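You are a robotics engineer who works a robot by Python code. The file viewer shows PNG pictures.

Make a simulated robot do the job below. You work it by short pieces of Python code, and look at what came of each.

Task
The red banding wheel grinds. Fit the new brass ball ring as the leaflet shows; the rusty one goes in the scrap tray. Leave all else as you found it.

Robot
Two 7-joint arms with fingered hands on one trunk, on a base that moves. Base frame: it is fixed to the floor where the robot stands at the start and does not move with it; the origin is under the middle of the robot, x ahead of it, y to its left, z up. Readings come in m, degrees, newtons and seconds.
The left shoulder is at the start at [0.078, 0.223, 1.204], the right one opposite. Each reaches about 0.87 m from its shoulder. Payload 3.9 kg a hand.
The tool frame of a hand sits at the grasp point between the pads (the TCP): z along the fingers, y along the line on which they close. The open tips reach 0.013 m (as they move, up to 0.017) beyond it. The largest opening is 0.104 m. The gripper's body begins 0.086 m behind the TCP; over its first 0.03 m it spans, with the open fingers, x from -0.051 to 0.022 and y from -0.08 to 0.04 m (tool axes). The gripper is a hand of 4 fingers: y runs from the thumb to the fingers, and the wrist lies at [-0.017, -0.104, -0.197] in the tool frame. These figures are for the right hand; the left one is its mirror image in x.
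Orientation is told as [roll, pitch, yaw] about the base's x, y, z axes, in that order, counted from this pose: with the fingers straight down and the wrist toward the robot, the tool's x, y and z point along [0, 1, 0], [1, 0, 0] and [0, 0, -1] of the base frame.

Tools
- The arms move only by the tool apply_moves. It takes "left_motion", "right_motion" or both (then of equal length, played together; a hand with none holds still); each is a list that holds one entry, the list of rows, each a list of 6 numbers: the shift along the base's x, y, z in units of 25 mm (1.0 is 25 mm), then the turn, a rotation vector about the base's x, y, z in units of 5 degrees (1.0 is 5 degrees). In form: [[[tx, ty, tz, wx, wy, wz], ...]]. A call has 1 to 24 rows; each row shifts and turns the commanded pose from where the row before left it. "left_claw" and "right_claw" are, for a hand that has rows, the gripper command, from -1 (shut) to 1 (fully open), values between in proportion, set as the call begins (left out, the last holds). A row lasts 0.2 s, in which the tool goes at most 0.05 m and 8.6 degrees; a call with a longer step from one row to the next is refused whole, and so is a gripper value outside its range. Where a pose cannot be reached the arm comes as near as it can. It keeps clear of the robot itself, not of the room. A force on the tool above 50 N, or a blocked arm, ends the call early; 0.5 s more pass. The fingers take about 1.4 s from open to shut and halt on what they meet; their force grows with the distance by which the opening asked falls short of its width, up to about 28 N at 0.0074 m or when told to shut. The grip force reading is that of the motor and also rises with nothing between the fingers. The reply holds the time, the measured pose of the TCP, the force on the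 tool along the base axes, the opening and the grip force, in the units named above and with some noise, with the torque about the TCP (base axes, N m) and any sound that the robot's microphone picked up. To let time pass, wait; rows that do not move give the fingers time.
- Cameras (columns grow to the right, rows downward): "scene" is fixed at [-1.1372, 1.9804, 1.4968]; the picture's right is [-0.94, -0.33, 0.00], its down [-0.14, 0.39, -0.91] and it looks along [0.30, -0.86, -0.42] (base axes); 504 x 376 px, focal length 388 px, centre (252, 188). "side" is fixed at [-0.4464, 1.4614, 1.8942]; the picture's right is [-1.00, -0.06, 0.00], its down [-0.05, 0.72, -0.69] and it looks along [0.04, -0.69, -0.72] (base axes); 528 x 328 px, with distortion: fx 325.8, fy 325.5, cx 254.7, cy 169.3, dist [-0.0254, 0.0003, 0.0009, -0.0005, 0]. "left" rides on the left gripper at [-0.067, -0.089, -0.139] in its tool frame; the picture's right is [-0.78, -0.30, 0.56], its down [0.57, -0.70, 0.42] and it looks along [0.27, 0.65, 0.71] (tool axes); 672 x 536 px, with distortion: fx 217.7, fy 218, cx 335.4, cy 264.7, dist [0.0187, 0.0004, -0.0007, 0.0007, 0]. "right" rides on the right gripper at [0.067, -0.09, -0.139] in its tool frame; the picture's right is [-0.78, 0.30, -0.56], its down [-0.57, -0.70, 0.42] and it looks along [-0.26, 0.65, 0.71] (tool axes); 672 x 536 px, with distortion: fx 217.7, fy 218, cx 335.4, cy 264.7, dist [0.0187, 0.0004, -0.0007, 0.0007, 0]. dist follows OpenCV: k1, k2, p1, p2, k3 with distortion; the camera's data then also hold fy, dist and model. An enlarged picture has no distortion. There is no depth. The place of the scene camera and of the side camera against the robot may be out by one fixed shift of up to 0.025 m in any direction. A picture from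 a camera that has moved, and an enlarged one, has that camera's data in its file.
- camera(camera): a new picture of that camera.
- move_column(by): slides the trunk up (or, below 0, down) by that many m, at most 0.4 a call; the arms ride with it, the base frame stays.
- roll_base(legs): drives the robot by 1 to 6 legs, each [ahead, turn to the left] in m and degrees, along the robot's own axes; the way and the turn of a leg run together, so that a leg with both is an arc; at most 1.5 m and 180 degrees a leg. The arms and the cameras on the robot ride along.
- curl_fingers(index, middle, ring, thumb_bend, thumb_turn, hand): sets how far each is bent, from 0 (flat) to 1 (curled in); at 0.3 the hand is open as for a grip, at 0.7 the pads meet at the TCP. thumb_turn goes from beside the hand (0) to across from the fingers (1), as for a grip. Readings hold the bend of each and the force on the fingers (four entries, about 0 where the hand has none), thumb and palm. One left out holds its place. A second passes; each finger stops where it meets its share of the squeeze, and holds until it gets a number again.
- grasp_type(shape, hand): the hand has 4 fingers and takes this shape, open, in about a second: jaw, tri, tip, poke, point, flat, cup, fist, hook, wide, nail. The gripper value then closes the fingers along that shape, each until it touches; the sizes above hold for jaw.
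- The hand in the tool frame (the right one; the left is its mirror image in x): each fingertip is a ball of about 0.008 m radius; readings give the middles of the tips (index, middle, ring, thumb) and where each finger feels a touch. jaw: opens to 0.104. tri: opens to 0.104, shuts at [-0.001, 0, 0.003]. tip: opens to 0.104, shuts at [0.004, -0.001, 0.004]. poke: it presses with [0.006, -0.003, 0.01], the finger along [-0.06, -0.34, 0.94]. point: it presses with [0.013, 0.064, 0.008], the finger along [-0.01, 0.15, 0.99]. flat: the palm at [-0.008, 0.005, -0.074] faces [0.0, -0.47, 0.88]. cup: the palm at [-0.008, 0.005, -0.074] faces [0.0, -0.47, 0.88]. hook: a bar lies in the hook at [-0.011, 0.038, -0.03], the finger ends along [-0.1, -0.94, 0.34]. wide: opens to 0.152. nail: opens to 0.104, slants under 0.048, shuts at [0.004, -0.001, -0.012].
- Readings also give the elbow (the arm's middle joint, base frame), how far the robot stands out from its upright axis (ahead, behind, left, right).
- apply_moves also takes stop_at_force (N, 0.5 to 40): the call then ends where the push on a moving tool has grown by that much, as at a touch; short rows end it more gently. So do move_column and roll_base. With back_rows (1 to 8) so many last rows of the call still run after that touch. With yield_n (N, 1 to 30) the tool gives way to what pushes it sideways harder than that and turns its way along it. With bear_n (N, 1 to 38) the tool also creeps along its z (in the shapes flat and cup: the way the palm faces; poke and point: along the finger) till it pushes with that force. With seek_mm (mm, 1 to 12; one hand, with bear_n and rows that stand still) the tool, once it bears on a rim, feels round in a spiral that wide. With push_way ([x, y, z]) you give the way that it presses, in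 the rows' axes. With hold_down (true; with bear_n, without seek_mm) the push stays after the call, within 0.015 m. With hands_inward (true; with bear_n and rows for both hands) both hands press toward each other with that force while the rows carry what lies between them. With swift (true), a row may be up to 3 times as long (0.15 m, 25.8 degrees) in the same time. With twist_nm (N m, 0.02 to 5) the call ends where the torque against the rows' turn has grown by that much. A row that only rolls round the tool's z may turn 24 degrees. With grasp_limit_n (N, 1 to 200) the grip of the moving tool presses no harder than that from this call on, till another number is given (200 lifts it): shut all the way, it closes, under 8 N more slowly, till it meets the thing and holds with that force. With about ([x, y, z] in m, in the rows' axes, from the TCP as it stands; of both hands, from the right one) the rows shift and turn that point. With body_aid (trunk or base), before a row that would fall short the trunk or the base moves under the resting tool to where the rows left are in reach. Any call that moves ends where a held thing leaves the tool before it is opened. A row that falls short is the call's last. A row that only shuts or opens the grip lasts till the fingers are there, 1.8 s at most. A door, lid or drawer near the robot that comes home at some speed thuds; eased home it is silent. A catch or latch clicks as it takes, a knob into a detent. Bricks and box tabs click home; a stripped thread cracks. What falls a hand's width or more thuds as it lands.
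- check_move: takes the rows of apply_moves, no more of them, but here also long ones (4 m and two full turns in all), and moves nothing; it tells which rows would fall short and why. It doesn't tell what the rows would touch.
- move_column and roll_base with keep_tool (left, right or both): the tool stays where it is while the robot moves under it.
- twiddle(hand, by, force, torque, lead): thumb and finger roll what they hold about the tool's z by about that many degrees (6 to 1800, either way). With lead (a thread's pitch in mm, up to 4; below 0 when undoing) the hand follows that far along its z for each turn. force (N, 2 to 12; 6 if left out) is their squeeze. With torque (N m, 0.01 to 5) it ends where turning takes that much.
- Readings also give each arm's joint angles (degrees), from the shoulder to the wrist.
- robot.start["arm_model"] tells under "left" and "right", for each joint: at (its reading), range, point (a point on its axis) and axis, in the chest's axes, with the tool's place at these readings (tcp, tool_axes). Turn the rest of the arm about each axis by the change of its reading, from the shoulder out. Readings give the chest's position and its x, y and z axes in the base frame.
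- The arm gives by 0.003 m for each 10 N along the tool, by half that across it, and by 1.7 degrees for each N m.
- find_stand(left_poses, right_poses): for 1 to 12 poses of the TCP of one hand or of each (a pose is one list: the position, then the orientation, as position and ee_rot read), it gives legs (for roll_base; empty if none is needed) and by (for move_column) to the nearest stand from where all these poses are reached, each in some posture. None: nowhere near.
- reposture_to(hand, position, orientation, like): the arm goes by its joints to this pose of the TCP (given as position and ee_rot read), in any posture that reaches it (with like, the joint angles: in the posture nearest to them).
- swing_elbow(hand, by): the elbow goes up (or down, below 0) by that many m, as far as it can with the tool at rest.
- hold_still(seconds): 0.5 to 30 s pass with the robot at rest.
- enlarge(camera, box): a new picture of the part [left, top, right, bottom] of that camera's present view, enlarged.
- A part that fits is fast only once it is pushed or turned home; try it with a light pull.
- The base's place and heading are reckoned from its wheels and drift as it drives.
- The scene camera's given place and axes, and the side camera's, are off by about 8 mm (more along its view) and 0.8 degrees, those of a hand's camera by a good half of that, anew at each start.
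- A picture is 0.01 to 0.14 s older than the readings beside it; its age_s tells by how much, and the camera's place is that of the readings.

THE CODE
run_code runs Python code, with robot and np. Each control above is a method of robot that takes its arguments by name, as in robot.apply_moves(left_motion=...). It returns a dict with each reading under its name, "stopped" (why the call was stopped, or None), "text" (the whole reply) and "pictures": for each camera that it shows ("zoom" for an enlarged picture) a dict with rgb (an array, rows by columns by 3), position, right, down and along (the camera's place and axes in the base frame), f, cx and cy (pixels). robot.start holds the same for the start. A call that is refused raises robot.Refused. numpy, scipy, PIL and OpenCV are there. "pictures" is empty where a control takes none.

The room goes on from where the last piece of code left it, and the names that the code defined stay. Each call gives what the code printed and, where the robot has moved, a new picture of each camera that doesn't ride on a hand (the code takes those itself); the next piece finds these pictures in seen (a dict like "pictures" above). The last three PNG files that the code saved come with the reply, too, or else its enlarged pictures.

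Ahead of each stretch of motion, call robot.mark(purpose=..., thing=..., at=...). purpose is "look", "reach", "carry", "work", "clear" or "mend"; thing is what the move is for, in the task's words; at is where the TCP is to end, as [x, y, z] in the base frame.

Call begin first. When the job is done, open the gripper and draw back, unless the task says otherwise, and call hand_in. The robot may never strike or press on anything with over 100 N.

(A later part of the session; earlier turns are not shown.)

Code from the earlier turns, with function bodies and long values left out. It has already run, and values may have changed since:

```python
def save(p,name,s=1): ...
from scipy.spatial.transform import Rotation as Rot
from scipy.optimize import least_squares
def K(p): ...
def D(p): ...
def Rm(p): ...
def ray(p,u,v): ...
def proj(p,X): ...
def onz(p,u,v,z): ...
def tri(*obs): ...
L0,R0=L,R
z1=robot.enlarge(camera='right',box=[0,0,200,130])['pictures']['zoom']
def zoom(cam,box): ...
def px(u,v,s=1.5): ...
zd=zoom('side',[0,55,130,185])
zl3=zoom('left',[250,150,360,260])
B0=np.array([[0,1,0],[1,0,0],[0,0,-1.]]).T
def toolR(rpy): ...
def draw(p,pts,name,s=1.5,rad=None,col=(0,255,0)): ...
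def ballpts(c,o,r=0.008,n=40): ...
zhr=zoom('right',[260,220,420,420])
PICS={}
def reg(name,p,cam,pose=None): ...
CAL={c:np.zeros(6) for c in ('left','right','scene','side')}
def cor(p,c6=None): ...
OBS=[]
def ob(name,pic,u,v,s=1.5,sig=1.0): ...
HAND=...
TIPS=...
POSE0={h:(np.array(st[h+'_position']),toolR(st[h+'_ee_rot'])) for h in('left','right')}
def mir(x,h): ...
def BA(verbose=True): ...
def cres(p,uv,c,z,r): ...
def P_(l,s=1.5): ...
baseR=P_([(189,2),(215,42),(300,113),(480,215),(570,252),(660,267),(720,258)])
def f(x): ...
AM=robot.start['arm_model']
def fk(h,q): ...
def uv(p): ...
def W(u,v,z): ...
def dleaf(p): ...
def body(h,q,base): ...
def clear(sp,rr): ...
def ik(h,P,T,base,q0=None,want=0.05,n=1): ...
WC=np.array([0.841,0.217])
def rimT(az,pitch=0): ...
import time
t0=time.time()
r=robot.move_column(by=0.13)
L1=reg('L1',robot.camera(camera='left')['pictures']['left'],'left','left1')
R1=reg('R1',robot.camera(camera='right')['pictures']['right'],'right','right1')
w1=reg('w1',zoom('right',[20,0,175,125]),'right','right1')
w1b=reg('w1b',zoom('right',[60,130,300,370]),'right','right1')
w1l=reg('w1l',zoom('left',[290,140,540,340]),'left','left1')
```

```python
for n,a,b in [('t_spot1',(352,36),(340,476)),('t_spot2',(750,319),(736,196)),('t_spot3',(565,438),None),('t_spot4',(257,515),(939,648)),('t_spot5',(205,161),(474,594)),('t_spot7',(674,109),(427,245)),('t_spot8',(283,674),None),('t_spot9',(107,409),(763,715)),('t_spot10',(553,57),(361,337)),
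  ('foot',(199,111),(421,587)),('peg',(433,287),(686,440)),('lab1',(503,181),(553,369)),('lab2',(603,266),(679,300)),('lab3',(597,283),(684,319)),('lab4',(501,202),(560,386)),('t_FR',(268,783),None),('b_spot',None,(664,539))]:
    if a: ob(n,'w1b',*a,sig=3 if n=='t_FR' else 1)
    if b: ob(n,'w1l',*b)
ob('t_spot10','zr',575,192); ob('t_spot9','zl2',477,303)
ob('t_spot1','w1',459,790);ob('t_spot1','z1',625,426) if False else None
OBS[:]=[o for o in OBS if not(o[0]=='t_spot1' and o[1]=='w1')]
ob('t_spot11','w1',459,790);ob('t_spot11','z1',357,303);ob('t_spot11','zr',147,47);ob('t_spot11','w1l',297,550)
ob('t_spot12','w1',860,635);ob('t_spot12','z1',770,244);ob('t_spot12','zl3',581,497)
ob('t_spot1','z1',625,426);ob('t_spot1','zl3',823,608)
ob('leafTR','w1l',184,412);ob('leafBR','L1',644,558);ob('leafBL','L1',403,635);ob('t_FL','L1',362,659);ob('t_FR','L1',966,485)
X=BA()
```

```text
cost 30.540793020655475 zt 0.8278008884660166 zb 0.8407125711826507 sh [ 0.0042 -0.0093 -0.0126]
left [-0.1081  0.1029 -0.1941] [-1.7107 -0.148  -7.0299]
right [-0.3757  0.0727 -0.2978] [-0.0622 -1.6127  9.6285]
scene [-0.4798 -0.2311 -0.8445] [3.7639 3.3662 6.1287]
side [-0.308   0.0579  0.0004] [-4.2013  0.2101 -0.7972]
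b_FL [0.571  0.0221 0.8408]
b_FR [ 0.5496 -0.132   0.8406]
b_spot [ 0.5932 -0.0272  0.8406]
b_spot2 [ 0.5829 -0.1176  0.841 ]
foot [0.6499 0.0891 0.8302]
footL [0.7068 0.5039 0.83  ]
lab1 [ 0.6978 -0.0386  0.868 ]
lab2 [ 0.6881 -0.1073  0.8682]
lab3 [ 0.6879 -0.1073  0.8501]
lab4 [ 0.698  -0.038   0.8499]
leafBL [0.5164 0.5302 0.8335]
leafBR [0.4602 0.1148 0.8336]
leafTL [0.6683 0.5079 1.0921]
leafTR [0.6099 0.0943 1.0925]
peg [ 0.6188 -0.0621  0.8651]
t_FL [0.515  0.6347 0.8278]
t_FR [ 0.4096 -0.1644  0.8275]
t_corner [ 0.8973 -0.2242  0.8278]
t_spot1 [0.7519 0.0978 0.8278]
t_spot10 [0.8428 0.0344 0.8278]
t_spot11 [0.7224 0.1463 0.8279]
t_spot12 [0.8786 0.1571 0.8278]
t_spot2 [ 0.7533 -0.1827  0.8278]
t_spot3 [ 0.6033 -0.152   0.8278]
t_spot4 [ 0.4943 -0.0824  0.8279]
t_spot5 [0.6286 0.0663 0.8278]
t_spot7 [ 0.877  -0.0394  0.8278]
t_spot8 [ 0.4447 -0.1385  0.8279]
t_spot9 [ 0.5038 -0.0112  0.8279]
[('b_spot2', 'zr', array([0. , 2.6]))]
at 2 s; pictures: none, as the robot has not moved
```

```python
ZT=float(np.mean([X[n][2] for n in X if n.startswith('t_')]));print(ZT)
cw1,cz1,czl3,cw1l,czd=[cor(p) for p in (w1,z1,zl3,w1l,zd)]
def f(x):
    c=x[:2]
    r=cres(cz1,baseR,c,ZT,x[2])+cres(cw1,P_([(290,480),(350,555),(450,617),(580,668),(700,689),(780,681)]),c,ZT,x[2])
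    r+=cres(cw1,P_([(285,383),(320,358),(370,348),(440,350),(680,440),(770,505),(825,570)]),c,ZT+x[5],x[2]-0.0005)
    r+=cres(czl3,P_([(463,537),(505,511),(550,503),(590,513),(618,545)]),c,ZT+x[5],x[2]-0.0005)
    r+=cres(czl3,P_([(275,301),(330,270),(385,258),(425,272),(449,310),(455,360),(440,425),(416,482)]),c,x[3],x[4])
    r+=cres(cw1l,P_([(55,337),(85,318),(125,309),(160,320),(176,350)]),c,x[3],x[4])
    r+=cres(cw1,P_([(48,0),(120,78),(250,172),(440,280),(600,343),(780,375),(870,357),(906,290),(860,200),(760,112),(640,27)]),c,x[3],x[4])
    return r
s=least_squares(f,[0.85,0.23,0.07,0.95,0.08,0.006]);print(s.x,np.round(s.fun,1))
WC=s.x[:2].copy()
def prof(p,pts,c,z0,r0):
    s=least_squares(lambda x:cres(p,P_(pts),c,x[0],x[1]),[z0,r0]);return s.x,np.round(s.fun,1)
print('plate bottom',prof(cw1,[(40,18),(130,115),(260,212),(440,315),(600,372),(780,404),(860,393),(900,360)],WC,0.94,0.085))
print('inner groove',prof(cw1,[(351,47),(390,20),(500,45),(600,103),(666,185),(620,212),(500,176),(400,115)],WC,0.95,0.03))
print('ring bottom',prof(cw1,[(441,338),(480,380),(540,415),(620,433),(655,425)],WC,0.87,0.024))
print('washer bottom',prof(cw1,[(465,382),(500,417),(560,448),(620,459),(648,450)],WC,0.86,0.021))
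print('neck bottom',prof(cw1,[(498,436),(530,466),(580,487),(620,491),(634,484)],WC,0.85,0.015))
print('washer2 bottom',prof(cw1,[(465,335),(520,370),(580,393),(620,398),(643,392)],WC,0.88,0.021))
```

```text
0.8278001868498135
[0.8349 0.2136 0.0643 0.9408 0.0836 0.0062] [ 1.8  1.9 -1.8 -3.3 -1.2 -3.3 -5.  -0.1  2.7  0.7  0.2  0.6  1.2 -0.
  0.6  0.4  0.7 -3.1 -2.6  1.   0.6  2.1  0.7  0.6  1.3  1.7  1.9  1.6
 -0.3 -1.   0.8  0.9  1.3  0.6  1.1  1.1  2.1  1.  -1.1 -0.6 -3.2 -1.1
  0.3  0.3 -0.   2.3  1.5 -4.3 -5.1]
plate bottom (array([0.9337, 0.0845]), array([-0. , -1.6, -1.7,  1.6, -0.2,  0.3,  1. ,  0.4]))
inner groove (array([0.9414, 0.0299]), array([-1. , -0.5,  1. ,  0.3,  0.7,  0.9, -0.5, -0. ]))
ring bottom (array([0.8775, 0.0239]), array([-0.1, -0.5,  0.4, -0.2,  0.3]))
washer bottom (array([0.8674, 0.0209]), array([-0.3, -0.4,  0. ,  0.1,  0.4]))
neck bottom (array([0.8534, 0.016 ]), array([-0.7, -0.3, -0.4,  0.4,  0.6]))
washer2 bottom (array([0.8871, 0.0229]), array([-0.3, -0.6,  0.2,  0.5,  0. ]))
at 2 s; pictures: none, as the robot has not moved
```

```python
st1=r
hs=reg('hs',zoom('scene',[70,15,150,75]),'scene','scene0'); save(hs,'a.png',2)
hd=reg('hd',zoom('side',[45,5,133,70]),'side','side0'); save(hd,'b.png',2)
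hr=reg('hr',zoom('right',[320,180,480,310]),'right','right1'); save(hr,'c.png',1.5)
```

```text
at 2 s; pictures: a.png, b.png, c.png
```

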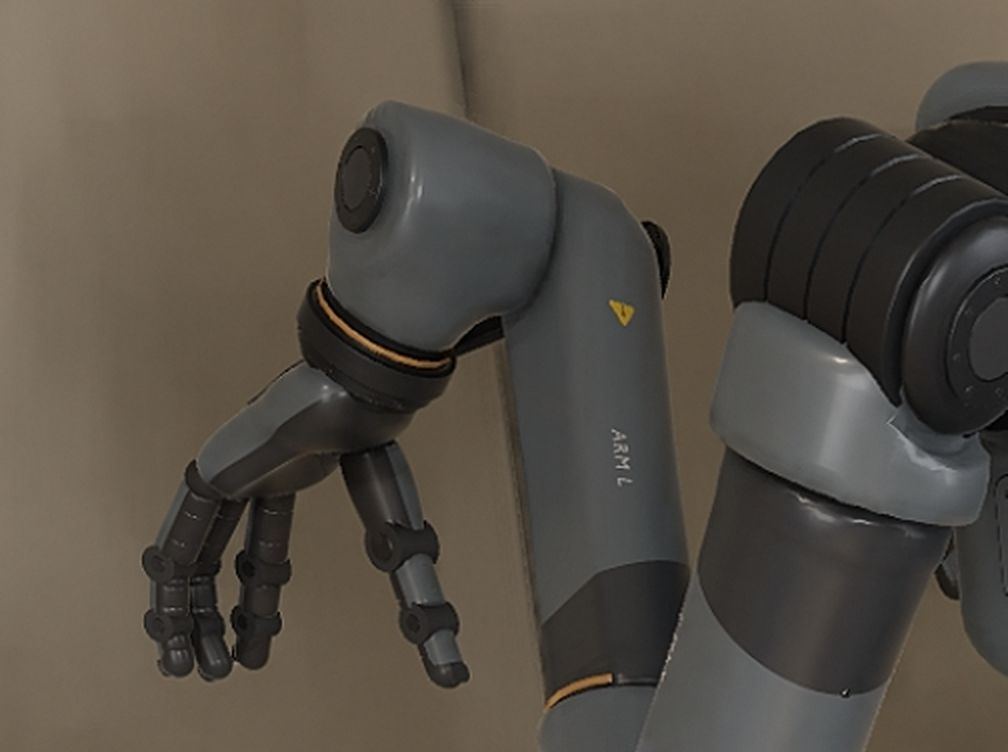

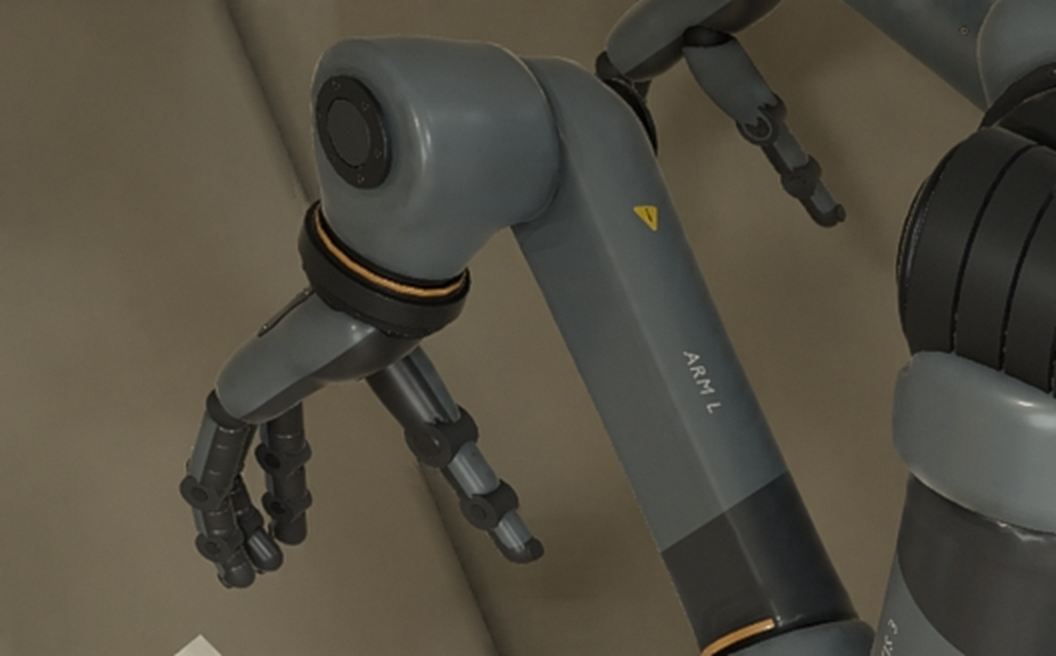

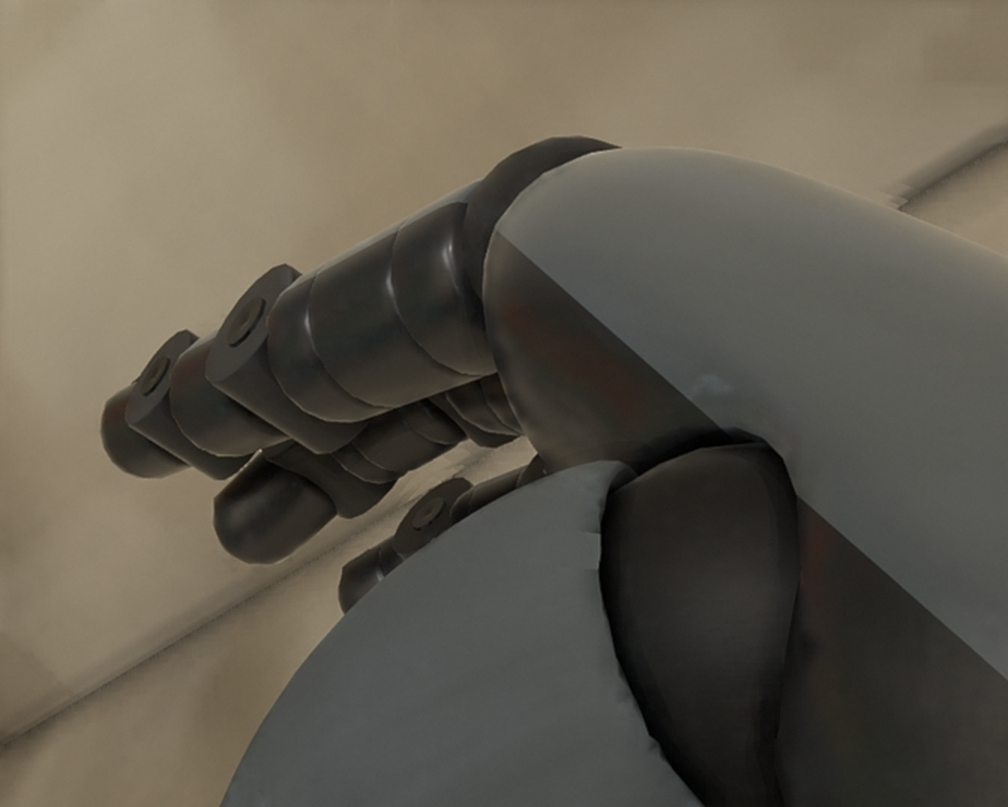

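```python
chs=cor(hs);P=np.array(st1['left_position']);T=toolR(st1['left_ee_rot'])
def onx(p,u,v,x,s=2):
    o,d=ray(p,*px(u,v,s));o=T.T@(o-P);d=T.T@d;return o+d*(x-o[0])/d[0]
for n,u,v,x in[('ring tip',176,657,.035),('DIP',155,624,.045),('PIP',154,566,.045),('MCP',195,480,.045),('th tip',446,672,0),('IP',412,624,.011),('thMCP',380,548,.012),('base',368,455,0.0),('index tip',252,652,-.0125),('iDIP',240,622,-.003),('iPIP',246,570,-.003),('flange',375,365,0.017)]:
    print(n,onx(chs,u,v,x))
chr_=cor(hr);P=np.array(st1['right_position']);T=toolR(st1['right_ee_rot'])
print(onx(chr_,154,375,.0215,1.5),onx(chr_,243,321,.0215,1.5),onx(chr_,142,430,.012,1.5),onx(chr_,262,515,-.011,1.5))
```

```text
ring tip [0.035  0.0607 0.0009]
DIP [ 0.045   0.0603 -0.0148]
PIP [ 0.045   0.0554 -0.0401]
MCP [ 0.045   0.0245 -0.0782]
th tip [ 0.     -0.0593  0.0051]
IP [ 0.011  -0.0536 -0.0168]
thMCP [ 0.012  -0.043  -0.0491]
base [ 0.     -0.0338 -0.0872]
index tip [-0.0125  0.0597  0.0046]
iDIP [-0.003   0.0553 -0.0101]
iPIP [-0.003   0.0471 -0.0335]
flange [ 0.017  -0.0593 -0.1273]
[ 0.0215  0.0583 -0.0095] [ 0.0215  0.0517 -0.0317] [0.012  0.07   0.0116] [-0.011   0.067   0.0073]
at 2 s; pictures: none, as the robot has not moved
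```

```python
def rimT(az,up=0):
    z=np.array([np.cos(np.radians(az)),np.sin(np.radians(az)),0]);y=np.array([0,0,-1.]);x=np.cross(y,z)
    return Rot.from_rotvec(x*np.radians(up)).as_matrix()@np.c_[x,y,z]
print(rimT(60,5))
CH=np.array([-0.012,0.027,0.047])
def headpose(c,az,up=4):
    T=rimT(az,up);return np.array(c)-T@CH,T
def rpy(T): return Rot.from_matrix(T@B0.T).as_euler('xyz',degrees=True)
base=(0.136,0.043,35,1.332)
q0=st1['right_joint angles']
for name,(P,T) in {'rim60':headpose([*WC,0.938],60),'rim50':headpose([*WC,0.938],50),'park80':headpose(W(0.065,0.055,0.856),80),'park65':headpose(W(0.065,0.05,0.856),65),'parkF':headpose(W(0.045,0.13,0.856),30),
  'stack45':(np.array([*WC,0.88]),toolR([0,0,45])),'stack60':(np.array([*WC,0.88]),toolR([0,0,60])),'stack30':(np.array([*WC,0.88]),toolR([0,0,30])),'stackhi':(np.array([*WC,0.97]),toolR([0,0,45])),'new':(np.array([0.619,-0.062,0.857]),toolR([0,0,45])),'tray':(np.array([0.745,-0.08,0.86]),toolR([0,0,45])),'tmp':(W(0.33,0.27,0.84),toolR([0,0,45]))}.items():
    q,e,c,pts=ik('right',P,T,base,q0=[8,-6,23,96,31,-64,128] if name[:3] in('rim','par') else q0,n=2)
    print(name,P,np.round(q),round(e,1),c,'elbow',pts[3])
```

```text
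[[ 0.866   0.0436  0.4981]
 [-0.5     0.0755  0.8627]
 [ 0.     -0.9962  0.0872]]
rim60 [0.8209 0.1654 0.9617] [  7.  -8.  23.  99.  34. -64. 127.] 0.0 [0.0659 0.0998 0.3002 0.1025] elbow [ 0.3563 -0.0407  1.0492]
rim50 [0.8128 0.1685 0.9617] [ -2.  -1.   7. 103.  24. -49. 150.] 0.0 [0.0497 0.1361 0.2981 0.1025] elbow [ 0.3368 -0.085   1.0422]
park80 [ 0.4852 -0.1696  0.8797] [ -36.   -9.   54.  108.   78. -103.   73.] 0.0 [0.3252 0.3342 0.0582 0.0206] elbow [ 0.1721 -0.1601  1.0861]
park65 [ 0.4714 -0.1737  0.8797] [-54.  -8.  40. 113.  91. -80.  77.] 0.0 [0.3246 0.3875 0.0658 0.0206] elbow [ 0.11   -0.1834  1.1396]
parkF [ 0.4357 -0.0773  0.8797] [-66.  45. -32. 129.  88.  36. 113.] 0.0 [0.2156 0.5209 0.0188 1.    ] elbow [ 0.2046 -0.3662  1.2558]
stack45 [0.8349 0.2136 0.88  ] [ 28.  37. -37.  75.  34. -46.  22.] 0.0 [0.0497 0.0866 0.3018 0.0972] elbow [ 0.5375 -0.1251  1.1348]
stack60 [0.8349 0.2136 0.88  ] [ 27.  28. -20.  71.  42. -53. -12.] 0.0 [0.0499 0.0805 0.3053 0.0972] elbow [ 0.5199 -0.0969  1.1156]
stack30 [0.8349 0.2136 0.88  ] [ 34.  44. -53.  77.  26. -47.  55.] 0.0 [0.045  0.0925 0.2977 0.0972] elbow [ 0.5608 -0.1324  1.1636]
stackhi [0.8349 0.2136 0.97  ] [ 25.  27. -16.  86.  27. -66.  10.] 0.0 [0.0499 0.0866 0.3049 0.1872] elbow [ 0.5149 -0.102   1.1115]
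new [ 0.619 -0.062  0.857] [-28.  -9.  19. 125.  26. -69. -42.] 0.0 [0.1568 0.2642 0.2557 0.0742] elbow [ 0.2079 -0.1276  1.0643]
tray [ 0.745 -0.08   0.86 ] [  1.  -4.  39. 104.  25. -78. -50.] 0.0 [0.1763 0.137  0.2908 0.0772] elbow [ 0.3433 -0.0838  1.0427]
tmp [0.7729 0.0586 0.84  ] [ -0.  11.   8.  94.  22. -60. -20.] 0.0 [0.0854 0.1276 0.2749 0.0572] elbow [ 0.3773 -0.1309  1.0486]
at 2 s; pictures: none, as the robot has not moved
```

```python
def rows_from(P0,T0,poses,lin=0.045,rot=8.0,long=False):
    rows=[]
    for P1,T1 in poses:
        d=np.array(P1)-P0;w=np.degrees(Rot.from_matrix(T1@T0.T).as_rotvec())
        n=1 if long else max(1,int(np.ceil(max(np.linalg.norm(d)/lin,np.linalg.norm(w)/rot))))
        rows+=[list(np.r_[d/n/0.025,w/n/5])]*n;P0=np.array(P1);T0=T1
    return [[float(v) for v in r] for r in rows]
def inbase(P,T,base):
    Rb=Rot.from_euler('z',base[2],degrees=True).as_matrix();return Rb.T@(np.array(P)-[base[0],base[1],0]),Rb.T@T
P0=np.array(st1['right_position']);T0=toolR(st1['right_ee_rot'])
for base in [(0.136,0.043,35),(0.10,0.03,33)]:
    Pg,Tg=headpose([*WC,0.938],60)
    Rb=Rot.from_euler('z',base[2],degrees=True).as_matrix()
    Tmid=Rot.from_matrix(Tg).as_matrix()
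    pre=Pg-0.10*Tg[:,2]
    a,b=inbase(pre,Tg,base)
    w=Rot.from_matrix(b@T0.T).as_rotvec();print(np.degrees(w),np.linalg.norm(np.degrees(w)))
    Pp,Tp=headpose(W(0.065,0.045,0.856),80)
    seq=[(pre,Tg),(Pg,Tg),(Pg+[0,0,.05],Tg),(Pp+[0,0,.08],Tp),(Pp,Tp),(Pp-0.07*Tp[:,2],Tp)]
    rows=rows_from(P0,T0,[inbase(p,t,base) for p,t in seq],long=True)
    c=robot.check_move(right_motion=[rows]);print(base,c['text'])
print(c.keys())
```

```text
[ 117.6905   26.0914 -109.7482] 163.02293490813256
(0.136, 0.043, 35) every row is in reach
right fingertips at the last pose, as now bent (base frame): [[0.122, -0.434, 0.817], [0.107, -0.417, 0.816], [0.087, -0.403, 0.816], [0.107, -0.433, 0.936]]
[ 116.4622   27.9601 -108.6028] 161.6779852646286
(0.1, 0.03, 33) every row is in reach
right fingertips at the last pose, as now bent (base frame): [[0.175, -0.438, 0.817], [0.159, -0.422, 0.816], [0.138, -0.408, 0.816], [0.159, -0.438, 0.936]]
dict_keys(['stopped', 'text', 'every row is in reach', 'right fingertips at the last pose, as now bent (base frame)', 'pictures'])
at 2 s; pictures: scene, side
```

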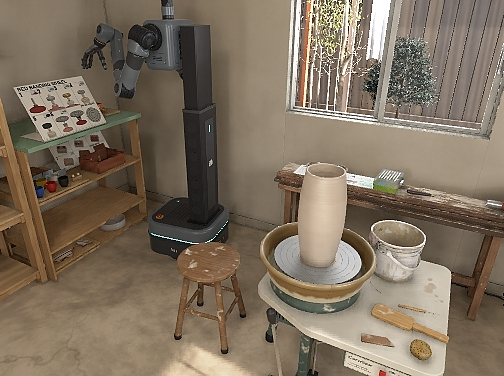

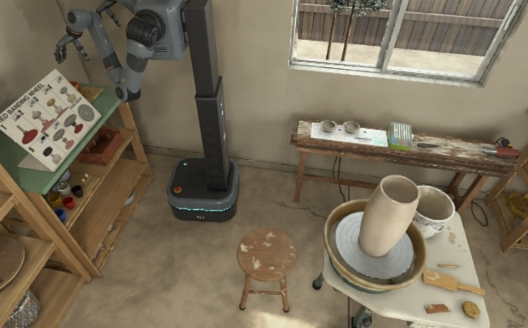

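```python
cL0,cR0,cL1,cR1=[cor(p) for p in (L0,R0,L1,R1)]
def vline(obs):
    A=[];b=[]
    for p,u,v in obs:
        o,d=ray(p,*px(u,v));n=np.array([-d[1],d[0]]);n/=np.linalg.norm(n);A.append(n);b.append(n@o[:2])
    A=np.array(A);b=np.array(b);x=np.linalg.lstsq(A,b,rcond=None)[0];return x,A@x-b
c,e=vline([(cL0,899,3),(cL0,836,270),(cR0,1000,134),(cR0,705,312),(cL1,897,3),(cL1,820,345),(cR1,1000,136),(cR1,705,312)]);print(c,e,uv([*c,0]))
cw1b=cor(w1b)
for n,u,v in[('floor corner',800,665),('floor line',690,775),('back floor',672,558)]: print(n,uv(onz(cw1b,*px(u,v),0)))
print(uv(onz(cR1,*px(188,800),0)),uv(onz(cR1,*px(400,492),0)))
for n in('t_FR','t_FL','t_corner','b_FL','b_FR','leafTR','leafBR','leafTL','foot','peg'): print(n,uv(X[n]))
print(uv([*WC,0]))
```

```text
[ 0.8561 -0.5108] [-0.0037  0.002  -0.0001  0.0005 -0.0057  0.007   0.0001  0.    ] [ 0.4878 -0.2834  0.    ]
floor corner [ 0.4809 -0.2841  0.    ]
floor line [ 0.2508 -0.2474  0.    ]
back floor [ 0.49   -0.0038  0.    ]
[-0.3174 -0.2953  0.    ] [ 0.4656 -0.2624  0.    ]
t_FR [-0.0006  0.0009  0.8275]
t_FL [-0.0018  0.8069  0.8278]
t_corner [0.4907 0.0061 0.8278]
b_FL [0.1347 0.2072 0.8408]
b_FR [0.1338 0.0515 0.8406]
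leafTR [0.1637 0.2839 1.0925]
leafBR [0.0126 0.2844 0.8336]
leafTL [0.1669 0.7016 1.0921]
foot [0.204  0.284  0.8302]
peg [0.1932 0.13   0.8651]
[0.371  0.4319 0.    ]
at 2 s; pictures: none, as the robot has not moved
```

```python
def clear(sp,rr):
    w=uv(sp)
    return np.array([(dleaf(sp)-rr).min(),(0.49-w[:,0]-rr).min(),(w[:,1]+0.28-rr).min(),np.where(w[:,0]>-0.05,sp[:,2]-ZT-rr,1).min()])
def headpose(c,az,up=4,h='right'):
    T=rimT(az,up);return np.array(c)-T@mir(CH,h),T
base=(0.136,0.043,35,1.332)
HO=np.array([0.46,0.0,0.95])
for h,az,q0 in(('right',85,[8,-6,23,96,31,-64,128]),('left',-55,[12,1,5,84,46,-67,118])):
    P,T=headpose(HO,az,h=h)
    for d in(0,0.08):
        q,e,c,pts=ik(h,P-d*T[:,2],T,base,q0=q0,n=1);print(h,np.round(q),round(e,1),c,pts[3])
Pg,Tg=headpose([*WC,0.938],60);Pp,Tp=headpose(HO,85)
seq=[(Pg-0.1*Tg[:,2],Tg),(Pg,Tg),(Pg+[0,0,.05],Tg),(Pp,Tp),(Pp-0.08*Tp[:,2],Tp)]
print(robot.check_move(right_motion=[rows_from(P0,T0,[inbase(p,t,base) for p,t in seq],long=True)])['text'])
Pp,Tp=headpose(HO,-55,h='left')
PL=np.array(st1['left_position']);TL=toolR(st1['left_ee_rot'])
rows=rows_from(PL,TL,[inbase(p,t,base) for p,t in [(Pp-0.1*Tp[:,2],Tp),(Pp,Tp)]],long=True);print(rows)
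print(robot.check_move(left_motion=[rows])['text'])
```

```text
right [-56. -12.  29. 139.  79. -92.  89.] 0.0 [0.2165 0.3447 0.1534 0.1145] [ 0.1007 -0.1622  1.1419]
right [ -50.  -11.   46.  130.   87. -103.   83.] 0.0 [0.2936 0.3411 0.0737 0.1089] [ 0.1195 -0.1695  1.1259]
left [-29.   5. -52. 125.  29. -66. 122.] 0.0 [0.1035 0.5054 0.5086 0.1959] [-0.0383  0.1878  1.0696]
left [-38.   6. -40. 132.  38. -75. 110.] 0.0 [0.147  0.5594 0.4947 1.    ] [-0.0697  0.1707  1.0887]
every row is in reach
right fingertips at the last pose, as now bent (base frame): [[0.182, -0.329, 0.91], [0.165, -0.313, 0.91], [0.144, -0.301, 0.909], [0.166, -0.329, 1.029]]
[[-9.282340976538462, -6.857478524115199, -7.38079889133485, -14.428907791714042, 14.428907791714044, 13.478734424855443], [-2.220446049250313e-15, -3.9902562010392972, 0.27902589497650343, 0.0, 0.0, 0.0]]
every row is in reach
left fingertips at the last pose, as now bent (base frame): [[0.264, -0.181, 0.915], [0.241, -0.182, 0.914], [0.217, -0.178, 0.914], [0.252, -0.171, 1.034]]
at 2 s; pictures: scene, side
```

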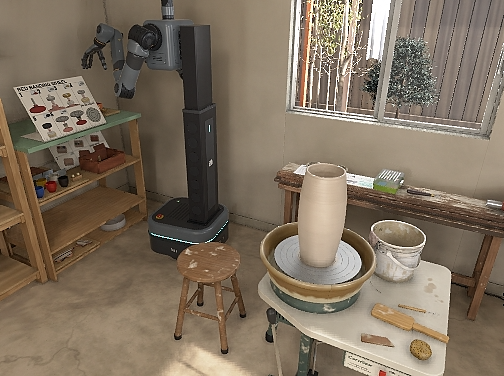

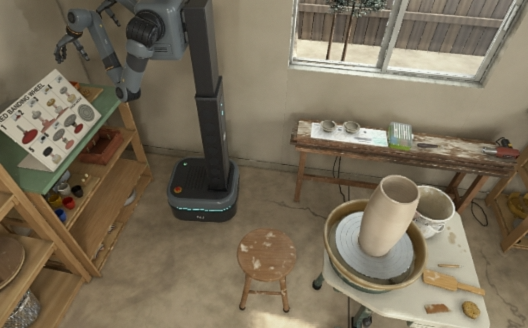

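```python
def swivel(h,P,T,base,q0):
    out=[];rg=np.array(AM[h]['range']);q=np.array(q0,float)
    for ez in np.arange(1.06,1.30,0.04):
        def f(q):
            p,t,pts,sp,rr=body(h,q,base);return np.r_[(p-P)*1000,Rot.from_matrix(t@T.T).as_rotvec()*300,(pts[3][2]-ez)*100]
        s=least_squares(f,np.clip(q,rg[:,0]+.1,rg[:,1]-.1),bounds=(rg[:,0],rg[:,1]),max_nfev=40);q=s.x
        p,t,pts,sp,rr=body(h,q,base);out.append((np.round(pts[3],3),np.round(q),round(np.linalg.norm(s.fun[:6]),1),round(clear(sp,rr)[0],3)))
    return out
for base in[(0.136,0.043,35,1.332),(0.11,0.035,35,1.332)]:
    print(base)
    for o in swivel('right',np.array([*WC,0.88]),toolR([0,0,55]),base,[28,37,-37,75,34,-46,22]): print(' ',*o)
    for HO,az in(([0.47,0,0.95],95),([0.47,0.05,0.97],100)):
        P,T=headpose(HO,az);q,e,c,pts=ik('right',P,T,base,q0=[8,-6,23,96,31,-64,128]);print(np.round(q),round(e,1),c,pts[3])
```

```text
(0.136, 0.043, 35, 1.332)
  [ 0.472 -0.029  1.09 ] [ 27.   8.   5.  69.  20. -60. -23.] 0.2 0.011
  [ 0.5   -0.078  1.1  ] [ 25.  21. -12.  71.  32. -55. -10.] 0.0 0.033
  [ 0.543 -0.124  1.14 ] [ 29.  37. -35.  73.  45. -45.   5.] 0.0 0.061
  [ 0.571 -0.138  1.18 ] [ 36.  47. -53.  75.  51. -37.  16.] 0.0 0.076
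  [ 0.594 -0.137  1.22 ] [ 46.  53. -71.  76.  55. -28.  26.] 0.0 0.088
  [ 0.61  -0.123  1.26 ] [ 57.  55. -91.  76.  56. -19.  38.] 0.0 0.094
[ -46.   -5.   32.  134.   81. -100.   90.] 0.0 [0.2067 0.3031 0.1597 0.1145] [ 0.1435 -0.1884  1.1127]
[-48.   7.  21. 138.  82. -90.  97.] 0.0 [0.1554 0.2952 0.1189 0.1345] [ 0.1609 -0.2391  1.1253]
(0.11, 0.035, 35, 1.332)
  [ 0.472 -0.027  1.11 ] [ 33.  10.   4.  59.  23. -57. -24.] 0.5 0.009
  [ 0.472 -0.027  1.11 ] [ 33.  10.   4.  59.  23. -57. -24.] 0.1 0.009
  [ 0.519 -0.097  1.14 ] [ 33.  32. -30.  64.  46. -46.  -4.] 0.0 0.046
  [ 0.549 -0.118  1.18 ] [ 40.  42. -51.  66.  57. -37.   7.] 0.0 0.064
  [ 0.571 -0.118  1.22 ] [ 49.  49. -71.  67.  64. -28.  16.] 0.0 0.076
  [ 0.587 -0.105  1.26 ] [ 60.  51. -92.  68.  71. -19.  26.] 0.0 0.084
[ -39.   -6.   34.  132.   77. -103.   92.] 0.0 [0.2067 0.3031 0.1597 0.1145] [ 0.1428 -0.18    1.0909]
[-42.   5.  23. 136.  80. -94. 100.] 0.0 [0.1554 0.2952 0.1284 0.1345] [ 0.158  -0.2293  1.1012]
at 2 s; pictures: none, as the robot has not moved
```

```python
def brief(r,hs=('right',),extra=()):
    print('t',r['time'],'stopped:',r['stopped'])
    for h in hs:
        for k in('position','ee_rot','force','ft_torque','grip_width','bend','finger forces','fingertips','joint angles','elbow'): print(' ',h,k,r.get(h+'_'+k))
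    print('  base',r['robot x, y, heading'],r['chest position'])
    known=set(robot.start.keys())
    for k in r:
        if k not in known: print('  +',k,r[k])
robot.mark(purpose='reach',thing='head of the red banding wheel',at=[0.709,0.067,1.142])
r=robot.roll_base(legs=[[0.145,35]]); brief(r,('right','left')); cur=r
L2=reg('L2',robot.camera(camera='left')['pictures']['left'],'left','left2'); save(L2,'l.png',1.5)
R2=reg('R2',robot.camera(camera='right')['pictures']['right'],'right','right2'); save(R2,'r.png',1.5)
```

```text
t 4.5 stopped: None
  right position [0.7072, 0.0752, 1.1424]
  right ee_rot [0.0, -0.1, 35.8]
  right force [-0.4, 0.6, -0.2]
  right ft_torque [0.02, -0.01, -0.02]
  right grip_width 0.1035
  right bend [0.3, 0.3, 0.3, 0.3, 0.98]
  right finger forces [0.0, 0.0, 0.0, 0.0, 0.1, 0.0]
  right fingertips [[0.0117, 0.0584, 0.0029], [-0.0105, 0.0593, 0.0047], [-0.0348, 0.0598, 0.0004], [-0.0008, -0.0601, 0.0006]]
  right joint angles [8.5, 26.1, 6.0, 135.9, 25.3, -105.4, 16.8]
  right elbow [0.4594, -0.1543, 1.0806]
  left position [0.4711, 0.4028, 1.1521]
  left ee_rot [0.0, 0.0, 35.8]
  left force [-0.3, -1.0, 0.4]
  left ft_torque [0.03, 0.02, 0.01]
  left grip_width 0.1039
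  left bend [0.3, 0.3, 0.3, 0.3, 0.98]
  left finger forces [0.0, 0.0, 0.1, 0.1, 0.1, 0.0]
  left fingertips [[-0.0125, 0.0589, 0.0025], [0.0109, 0.0607, 0.0034], [0.0351, 0.06, -0.001], [0.0004, -0.0602, 0.0016]]
  left joint angles [21.5, 6.5, -27.3, 130.7, -4.8, -114.6, 31.7]
  left elbow [0.1643, 0.3495, 1.0735]
  base [0.1338, 0.046, 35.7] [0.1349, 0.041, 1.332]
at 4 s; pictures: scene, side, l.png, r.png
```

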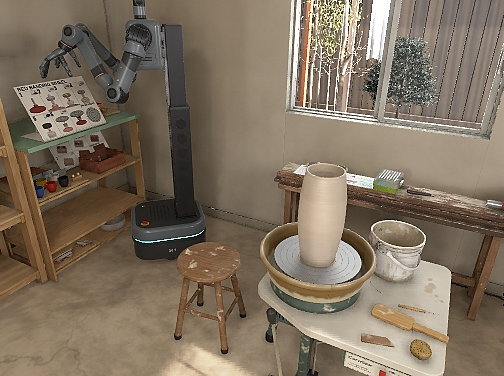

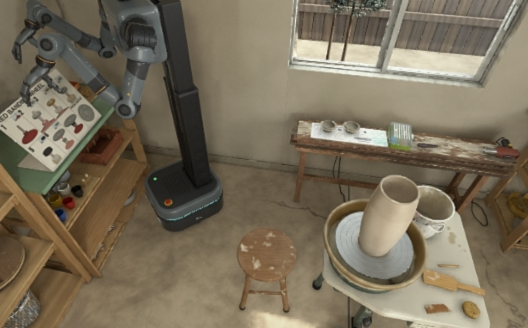

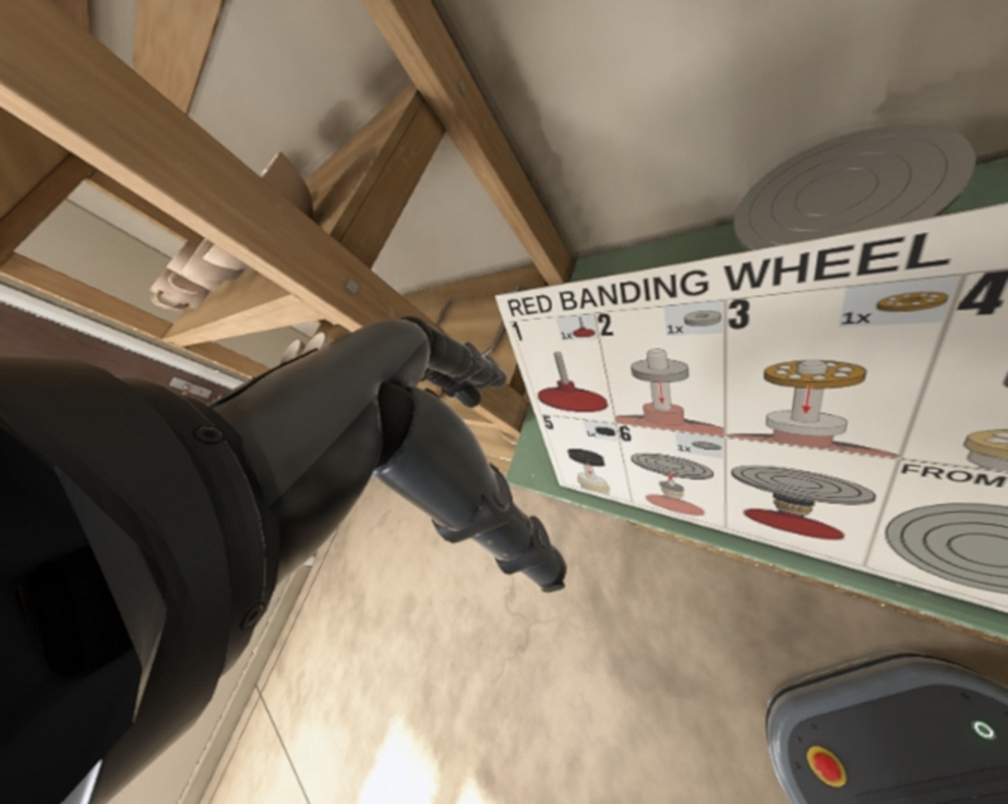

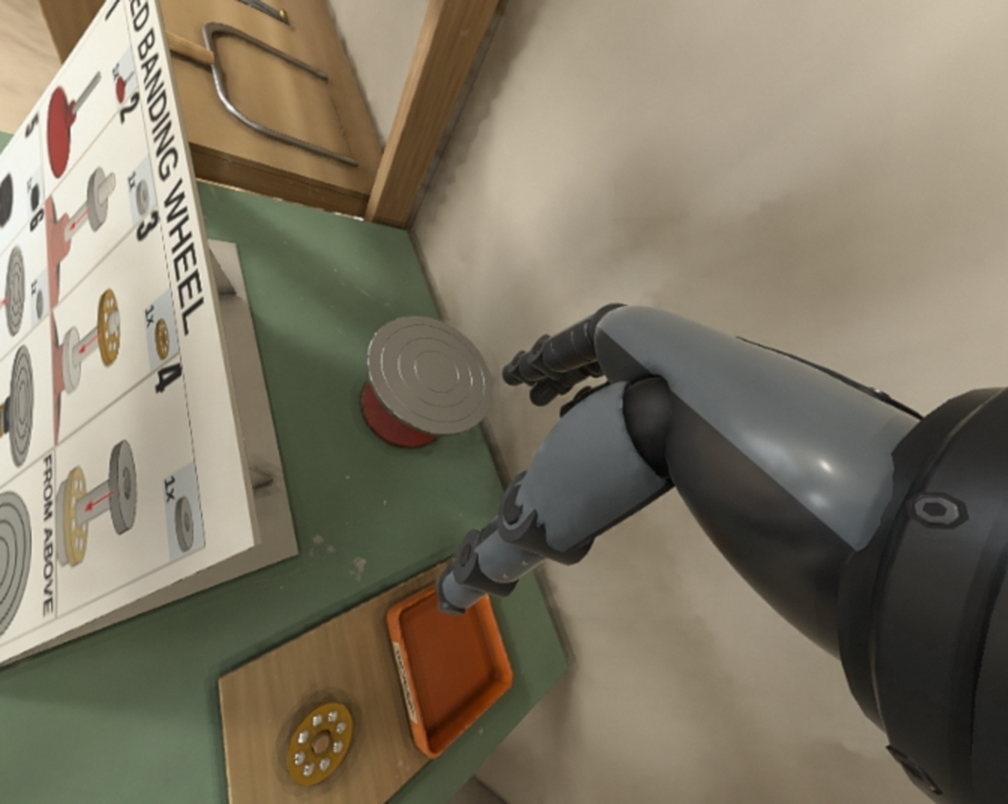

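```python
w2=reg('w2',zoom('right',[150,190,370,400]),'right','right2'); save(w2,'a.png',1.5)
w2b=reg('w2b',zoom('right',[130,340,390,536]),'right','right2'); save(w2b,'b.png',1.5)
w2l=reg('w2l',zoom('left',[470,60,670,220]),'left','left2'); save(w2l,'c.png',1.5)
```

```text
at 4 s; pictures: a.png, b.png, c.png
```

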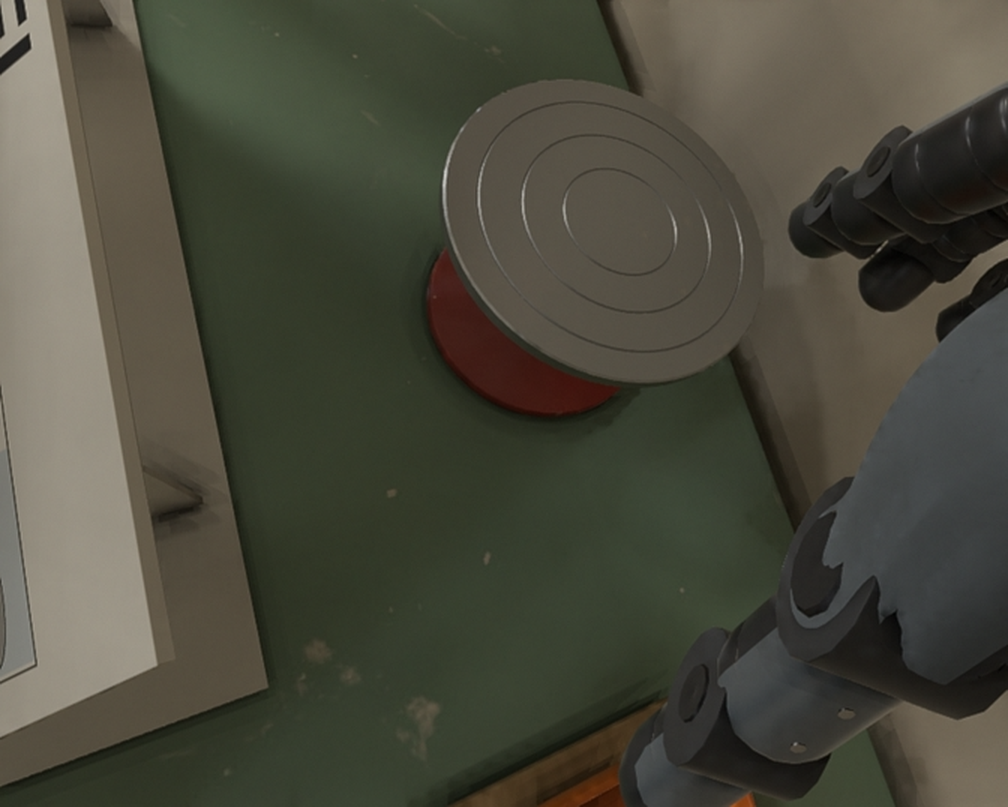

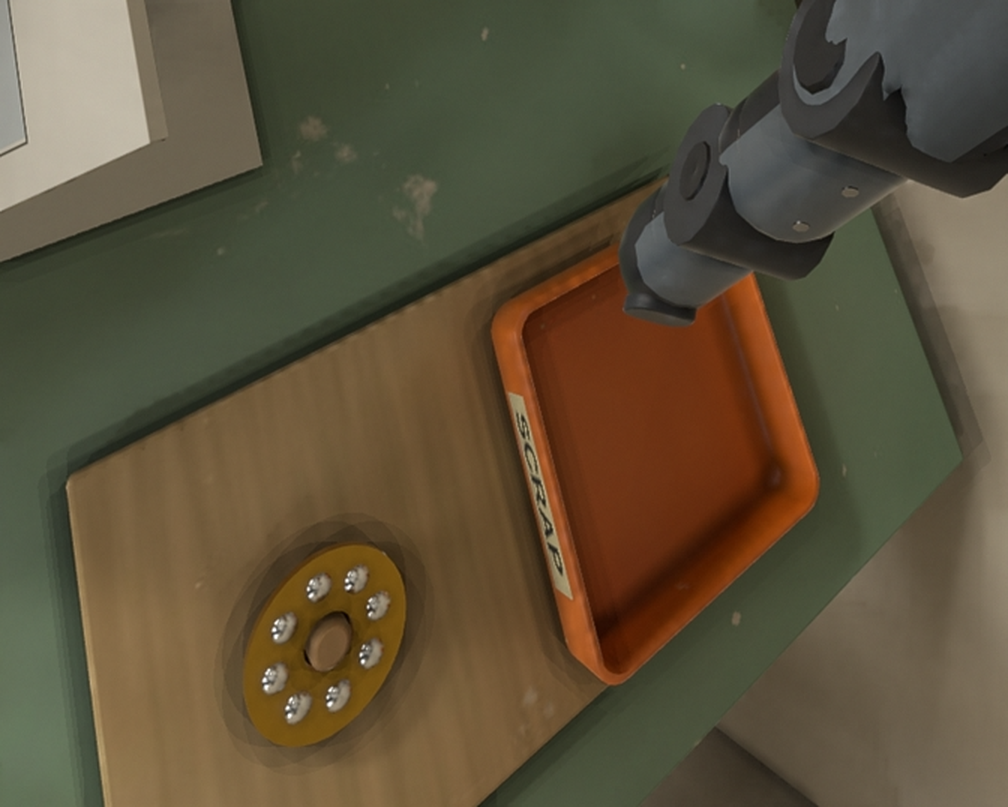

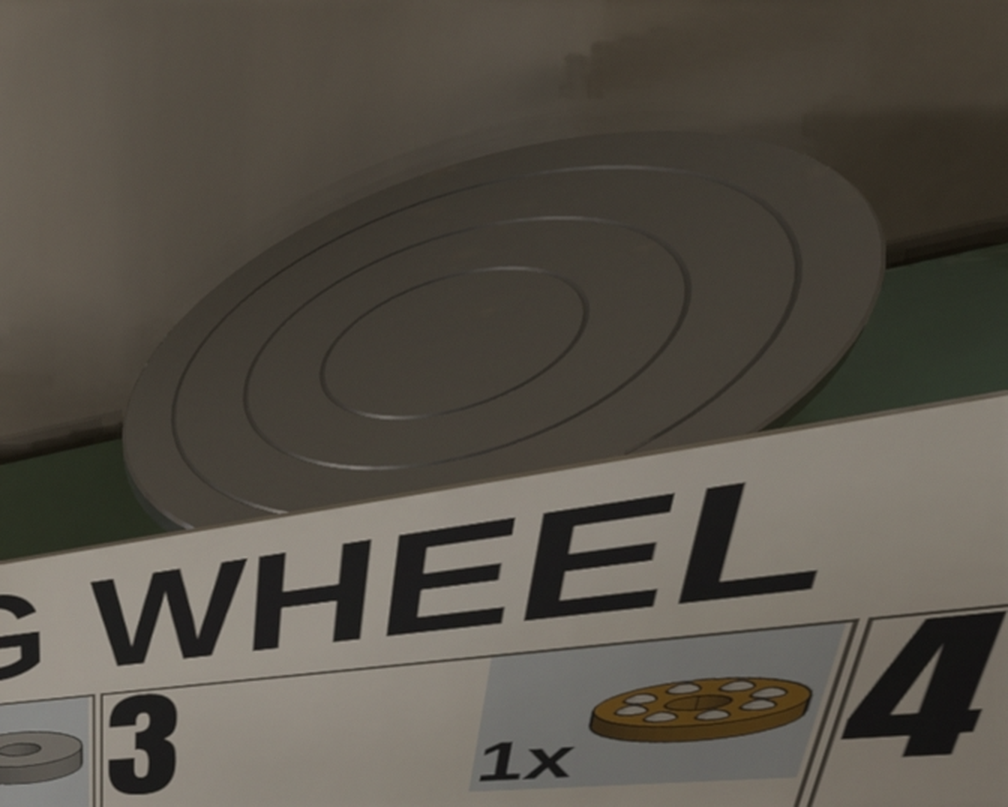

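```python
FR=np.zeros(3)
OLD={'left0','left1','right0','right1','scene0','side0'}
_cor0=cor
def cor(p,c6=None,fr=None):
    q=_cor0(p,c6)
    if p['pose'] in OLD:
        fr=FR if fr is None else fr
        Rz=Rot.from_euler('z',fr[2]).as_matrix()
        q['position']=Rz@q['position']+[fr[0],fr[1],0]
        for k in('right','down','along'): q[k]=Rz@q[k]
    return q
EXTRA=[]
def BA(verbose=True,show=None):
    global FR,ZT
    names=sorted({o[0] for o in OBS}); cams=list(CAL)
    X0=[tri(*[(cor(PICS[o[1]]),*o[2]) for o in OBS if o[0]==n])[0] for n in names]
    poses=sorted({PICS[o[1]]['pose'] for o in OBS if PICS[o[1]]['cam'] in('left','right')}|{'left0','right0'})
    hn=list(HAND); H0=[]
    for k in hn:
        o,d=ray(zhr,*px(*HAND[k][1])); P,T=POSE0['right']; H0.append(T.T@(o+d*(0.2 if k=='ax2' else 0.14)-P))
    x0=np.concatenate([np.concatenate([CAL[c] for c in cams]),np.ravel(X0),np.ravel(H0),[0.828,0.841],FR,np.zeros(6*len(poses))])
    nX=len(names);nH=len(hn)
    def unp(x):
        i=24;C={c:x[6*j:6*j+6] for j,c in enumerate(cams)}
        X=dict(zip(names,x[i:i+3*nX].reshape(-1,3)));i+=3*nX
        H=dict(zip(hn,x[i:i+3*nH].reshape(-1,3)));i+=3*nH
        zt,zb=x[i:i+2];fr=x[i+2:i+5];i+=5
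        return C,X,H,zt,zb,fr,dict(zip(poses,x[i:].reshape(-1,6)))
    bypic={}
    for o in OBS: bypic.setdefault(o[1],[]).append(o)
    def res(x,det=False):
        C,X,H,zt,zb,fr,PE=unp(x);r=[];dd=[]
        for pic,os_ in bypic.items():
            p=PICS[pic];q=cor(p,C[p['cam']]+PE.get(p['pose'],0),fr)
            e=(proj(q,[X[o[0]] for o in os_])-np.array([o[2] for o in os_]))/np.array([o[3] for o in os_])[:,None];r+=list(e.ravel())
            if det: dd+=[(o[0],pic,ee) for o,ee in zip(os_,e)]
        for j,(h,pic) in enumerate((('left','zhl'),('right','zhr'))):
            P,T=POSE0[h];q=_cor0(PICS[pic],C[h])
            e=(proj(q,[P+T@mir(H[k],h) for k in hn])-np.array([px(*HAND[k][j]) for k in hn]))/2.5;r+=list(e.ravel())
            e=(proj(q,[P+T@mir(t[0],h) for t in TIPS])-np.array([px(*t[1+j]) for t in TIPS]))/np.array([t[3] for t in TIPS])[:,None];r+=list(e.ravel())
        for k,h0 in zip(hn,H0): r+=list((H[k]-h0)/0.02)
        for n in names:
            if n.startswith('t_'): r.append((X[n][2]-zt)/0.0005)
            if n.startswith('b_'): r.append((X[n][2]-zb)/0.0007)
        for a,b in(('leafTR','leafTL'),('leafBR','leafBL'),('lab1','lab2'),('lab3','lab4'),('foot','footL')): r.append((X[a][2]-X[b][2])/0.001)
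        for fn in EXTRA: r+=list(fn(X,zt))
        for c in cams:
            sr,sp=(np.radians(.4),.005) if c in('left','right') else (np.radians(.7),.014)
            r+=list(C[c][:3]/sr)+list(C[c][3:]/sp)
        r+=list(fr/[.01,.01,.02])
        for k in poses: r+=list(PE[k][:3]/np.radians(0.08))+list(PE[k][3:]/0.0005)
        return dd if det else np.array(r)
    s=least_squares(res,x0,loss='soft_l1',f_scale=2,x_scale=0.01,max_nfev=15)
    C,X,H,zt,zb,fr,PE=unp(s.x);FR=fr.copy();ZT=zt
    for c in cams: CAL[c]=C[c].copy()
    if verbose:
        print('cost',s.cost,'zt',zt,'zb',zb,'fr',fr)
        for c in cams[:2]: print(c,np.degrees(C[c][:3]),C[c][3:]*1000)
        for n in (show or names): print(n,X[n])
        for k in poses: print(k,np.round(np.degrees(PE[k][:3]),2),np.round(PE[k][3:]*1000,1))
        print([(n,p,np.round(e,1)) for n,p,e in res(s.x,True) if np.linalg.norm(e)>2])
    return X
def circ_center(p,pts,z,s=1.5):
    q=cor(p);Q=np.array([onz(q,*px(u,v,s),z)[:2] for u,v in pts])
    A=np.c_[2*Q,np.ones(len(Q))];x=np.linalg.lstsq(A,(Q**2).sum(1),rcond=None)[0];rad=np.sqrt(x[2]+x[0]**2+x[1]**2)
    return np.array([x[0],x[1],z]),rad,np.linalg.norm(Q-x[:2],axis=1)-rad
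def obc(name,pic,pts,z,sig=1.):
    c,rad,e=circ_center(PICS[pic],pts,z);print(name,pic,c,round(rad,4),np.round(e*1000,1))
    OBS.append((name,pic,proj(cor(PICS[pic]),c)[0],sig))
obc('whc','w1',[(351,47),(390,20),(500,45),(600,103),(666,185),(620,212),(500,176),(400,115)],0.9414)
obc('whc','w2',[(563,210),(575,181),(607,168),(650,185),(676,234),(665,263),(635,275),(588,257)],0.9414)
obc('whc','w2l',[(322,375),(360,314),(440,275),(510,267),(586,312),(550,367),(470,406),(390,418)],0.9414)
for n,a,b in[('t_spot11',(392,493),None),('t_spot1',(487,557),(485,34)),('t_spot10',(682,590),(683,66)),('t_spot5',(227,771),(221,251)),('foot',(267,687),(261,165)),('leafTR',(159,663),(150,141)),('t_spot2',None,(736,618)),('t_spot7',None,None),('t_corner',None,(961,457)),('b_FL',None,(69,484)),('b_spot',None,(200,584)),('peg',None,(328,645)),('lab1',None,(509,392)),('lab2',None,(559,592)),('lab3',None,(573,600)),('lab4',None,(521,397))]:
    sg=3 if n in('b_FL','t_corner','leafTR') else 1
    if a: ob(n,'w2',*a,sig=sg)
    if b: ob(n,'w2b',*b,sig=sg)
ob('leafTL','L2',497,295);ob('leafBL','L2',560,487);ob('t_FL','L2',507,478)
t0=time.time();X=BA(show=['whc','peg','leafTR','leafBR','t_FR','t_corner','foot']);print(time.time()-t0)
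```

```text
whc w1 [0.8353 0.2135 0.9414] 0.03 [-0.1 -0.3  0.5 -0.2 -0.2  0.3 -0.2  0.2]
whc w2 [0.839  0.2133 0.9414] 0.0302 [ 0.2 -0.6  0.1  0.3 -0.1 -0.2 -0.   0.2]
whc w2l [0.8371 0.2133 0.9414] 0.0304 [-0.6  0.3  0.6 -0.6 -0.2  0.3  0.   0.2]
cost 119.40277146603205 zt 0.827080900264301 zb 0.8395889415721596 fr [ 0.0005  0.0001 -0.002 ]
left [-0.0136  0.1091 -0.2251] [-1.8611  0.2443 -6.5508]
right [-0.346   0.0368 -0.1924] [ 0.3422 -1.3529 10.3023]
whc [0.8386 0.2134 0.9412]
peg [ 0.6202 -0.0632  0.8642]
leafTR [0.6112 0.0937 1.0922]
leafBR [0.4617 0.1143 0.8328]
t_FR [ 0.4104 -0.1651  0.8268]
t_corner [ 0.8987 -0.2263  0.8271]
foot [0.6517 0.088  0.8297]
left0 [ 0.   -0.01 -0.01] [-0.1 -0.1  0. ]
left1 [-0.01 -0.01  0.01] [-0.2  0.  -0.1]
left2 [ 0.03 -0.01 -0.02] [-0.  -0.2  0. ]
right0 [-0.05  0.07 -0.04] [-0.2  0.   0.3]
right1 [ 0.01 -0.02  0.02] [ 0.1  0.2 -0.2]
right2 [ 0.01 -0.06  0.01] [-0.1  0.1 -0.1]
[('lab4', 'zl', array([ 1.1, -2. ])), ('b_spot2', 'zr', array([0.1, 2.7])), ('lab1', 'w2b', array([8.5, 2. ])), ('lab2', 'w2b', array([8.8, 3.1])), ('lab3', 'w2b', array([-12.4,  -5.7])), ('lab4', 'w2b', array([-9. , -2.1]))]
14.385058403015137
at 4 s; pictures: none, as the robot has not moved
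```

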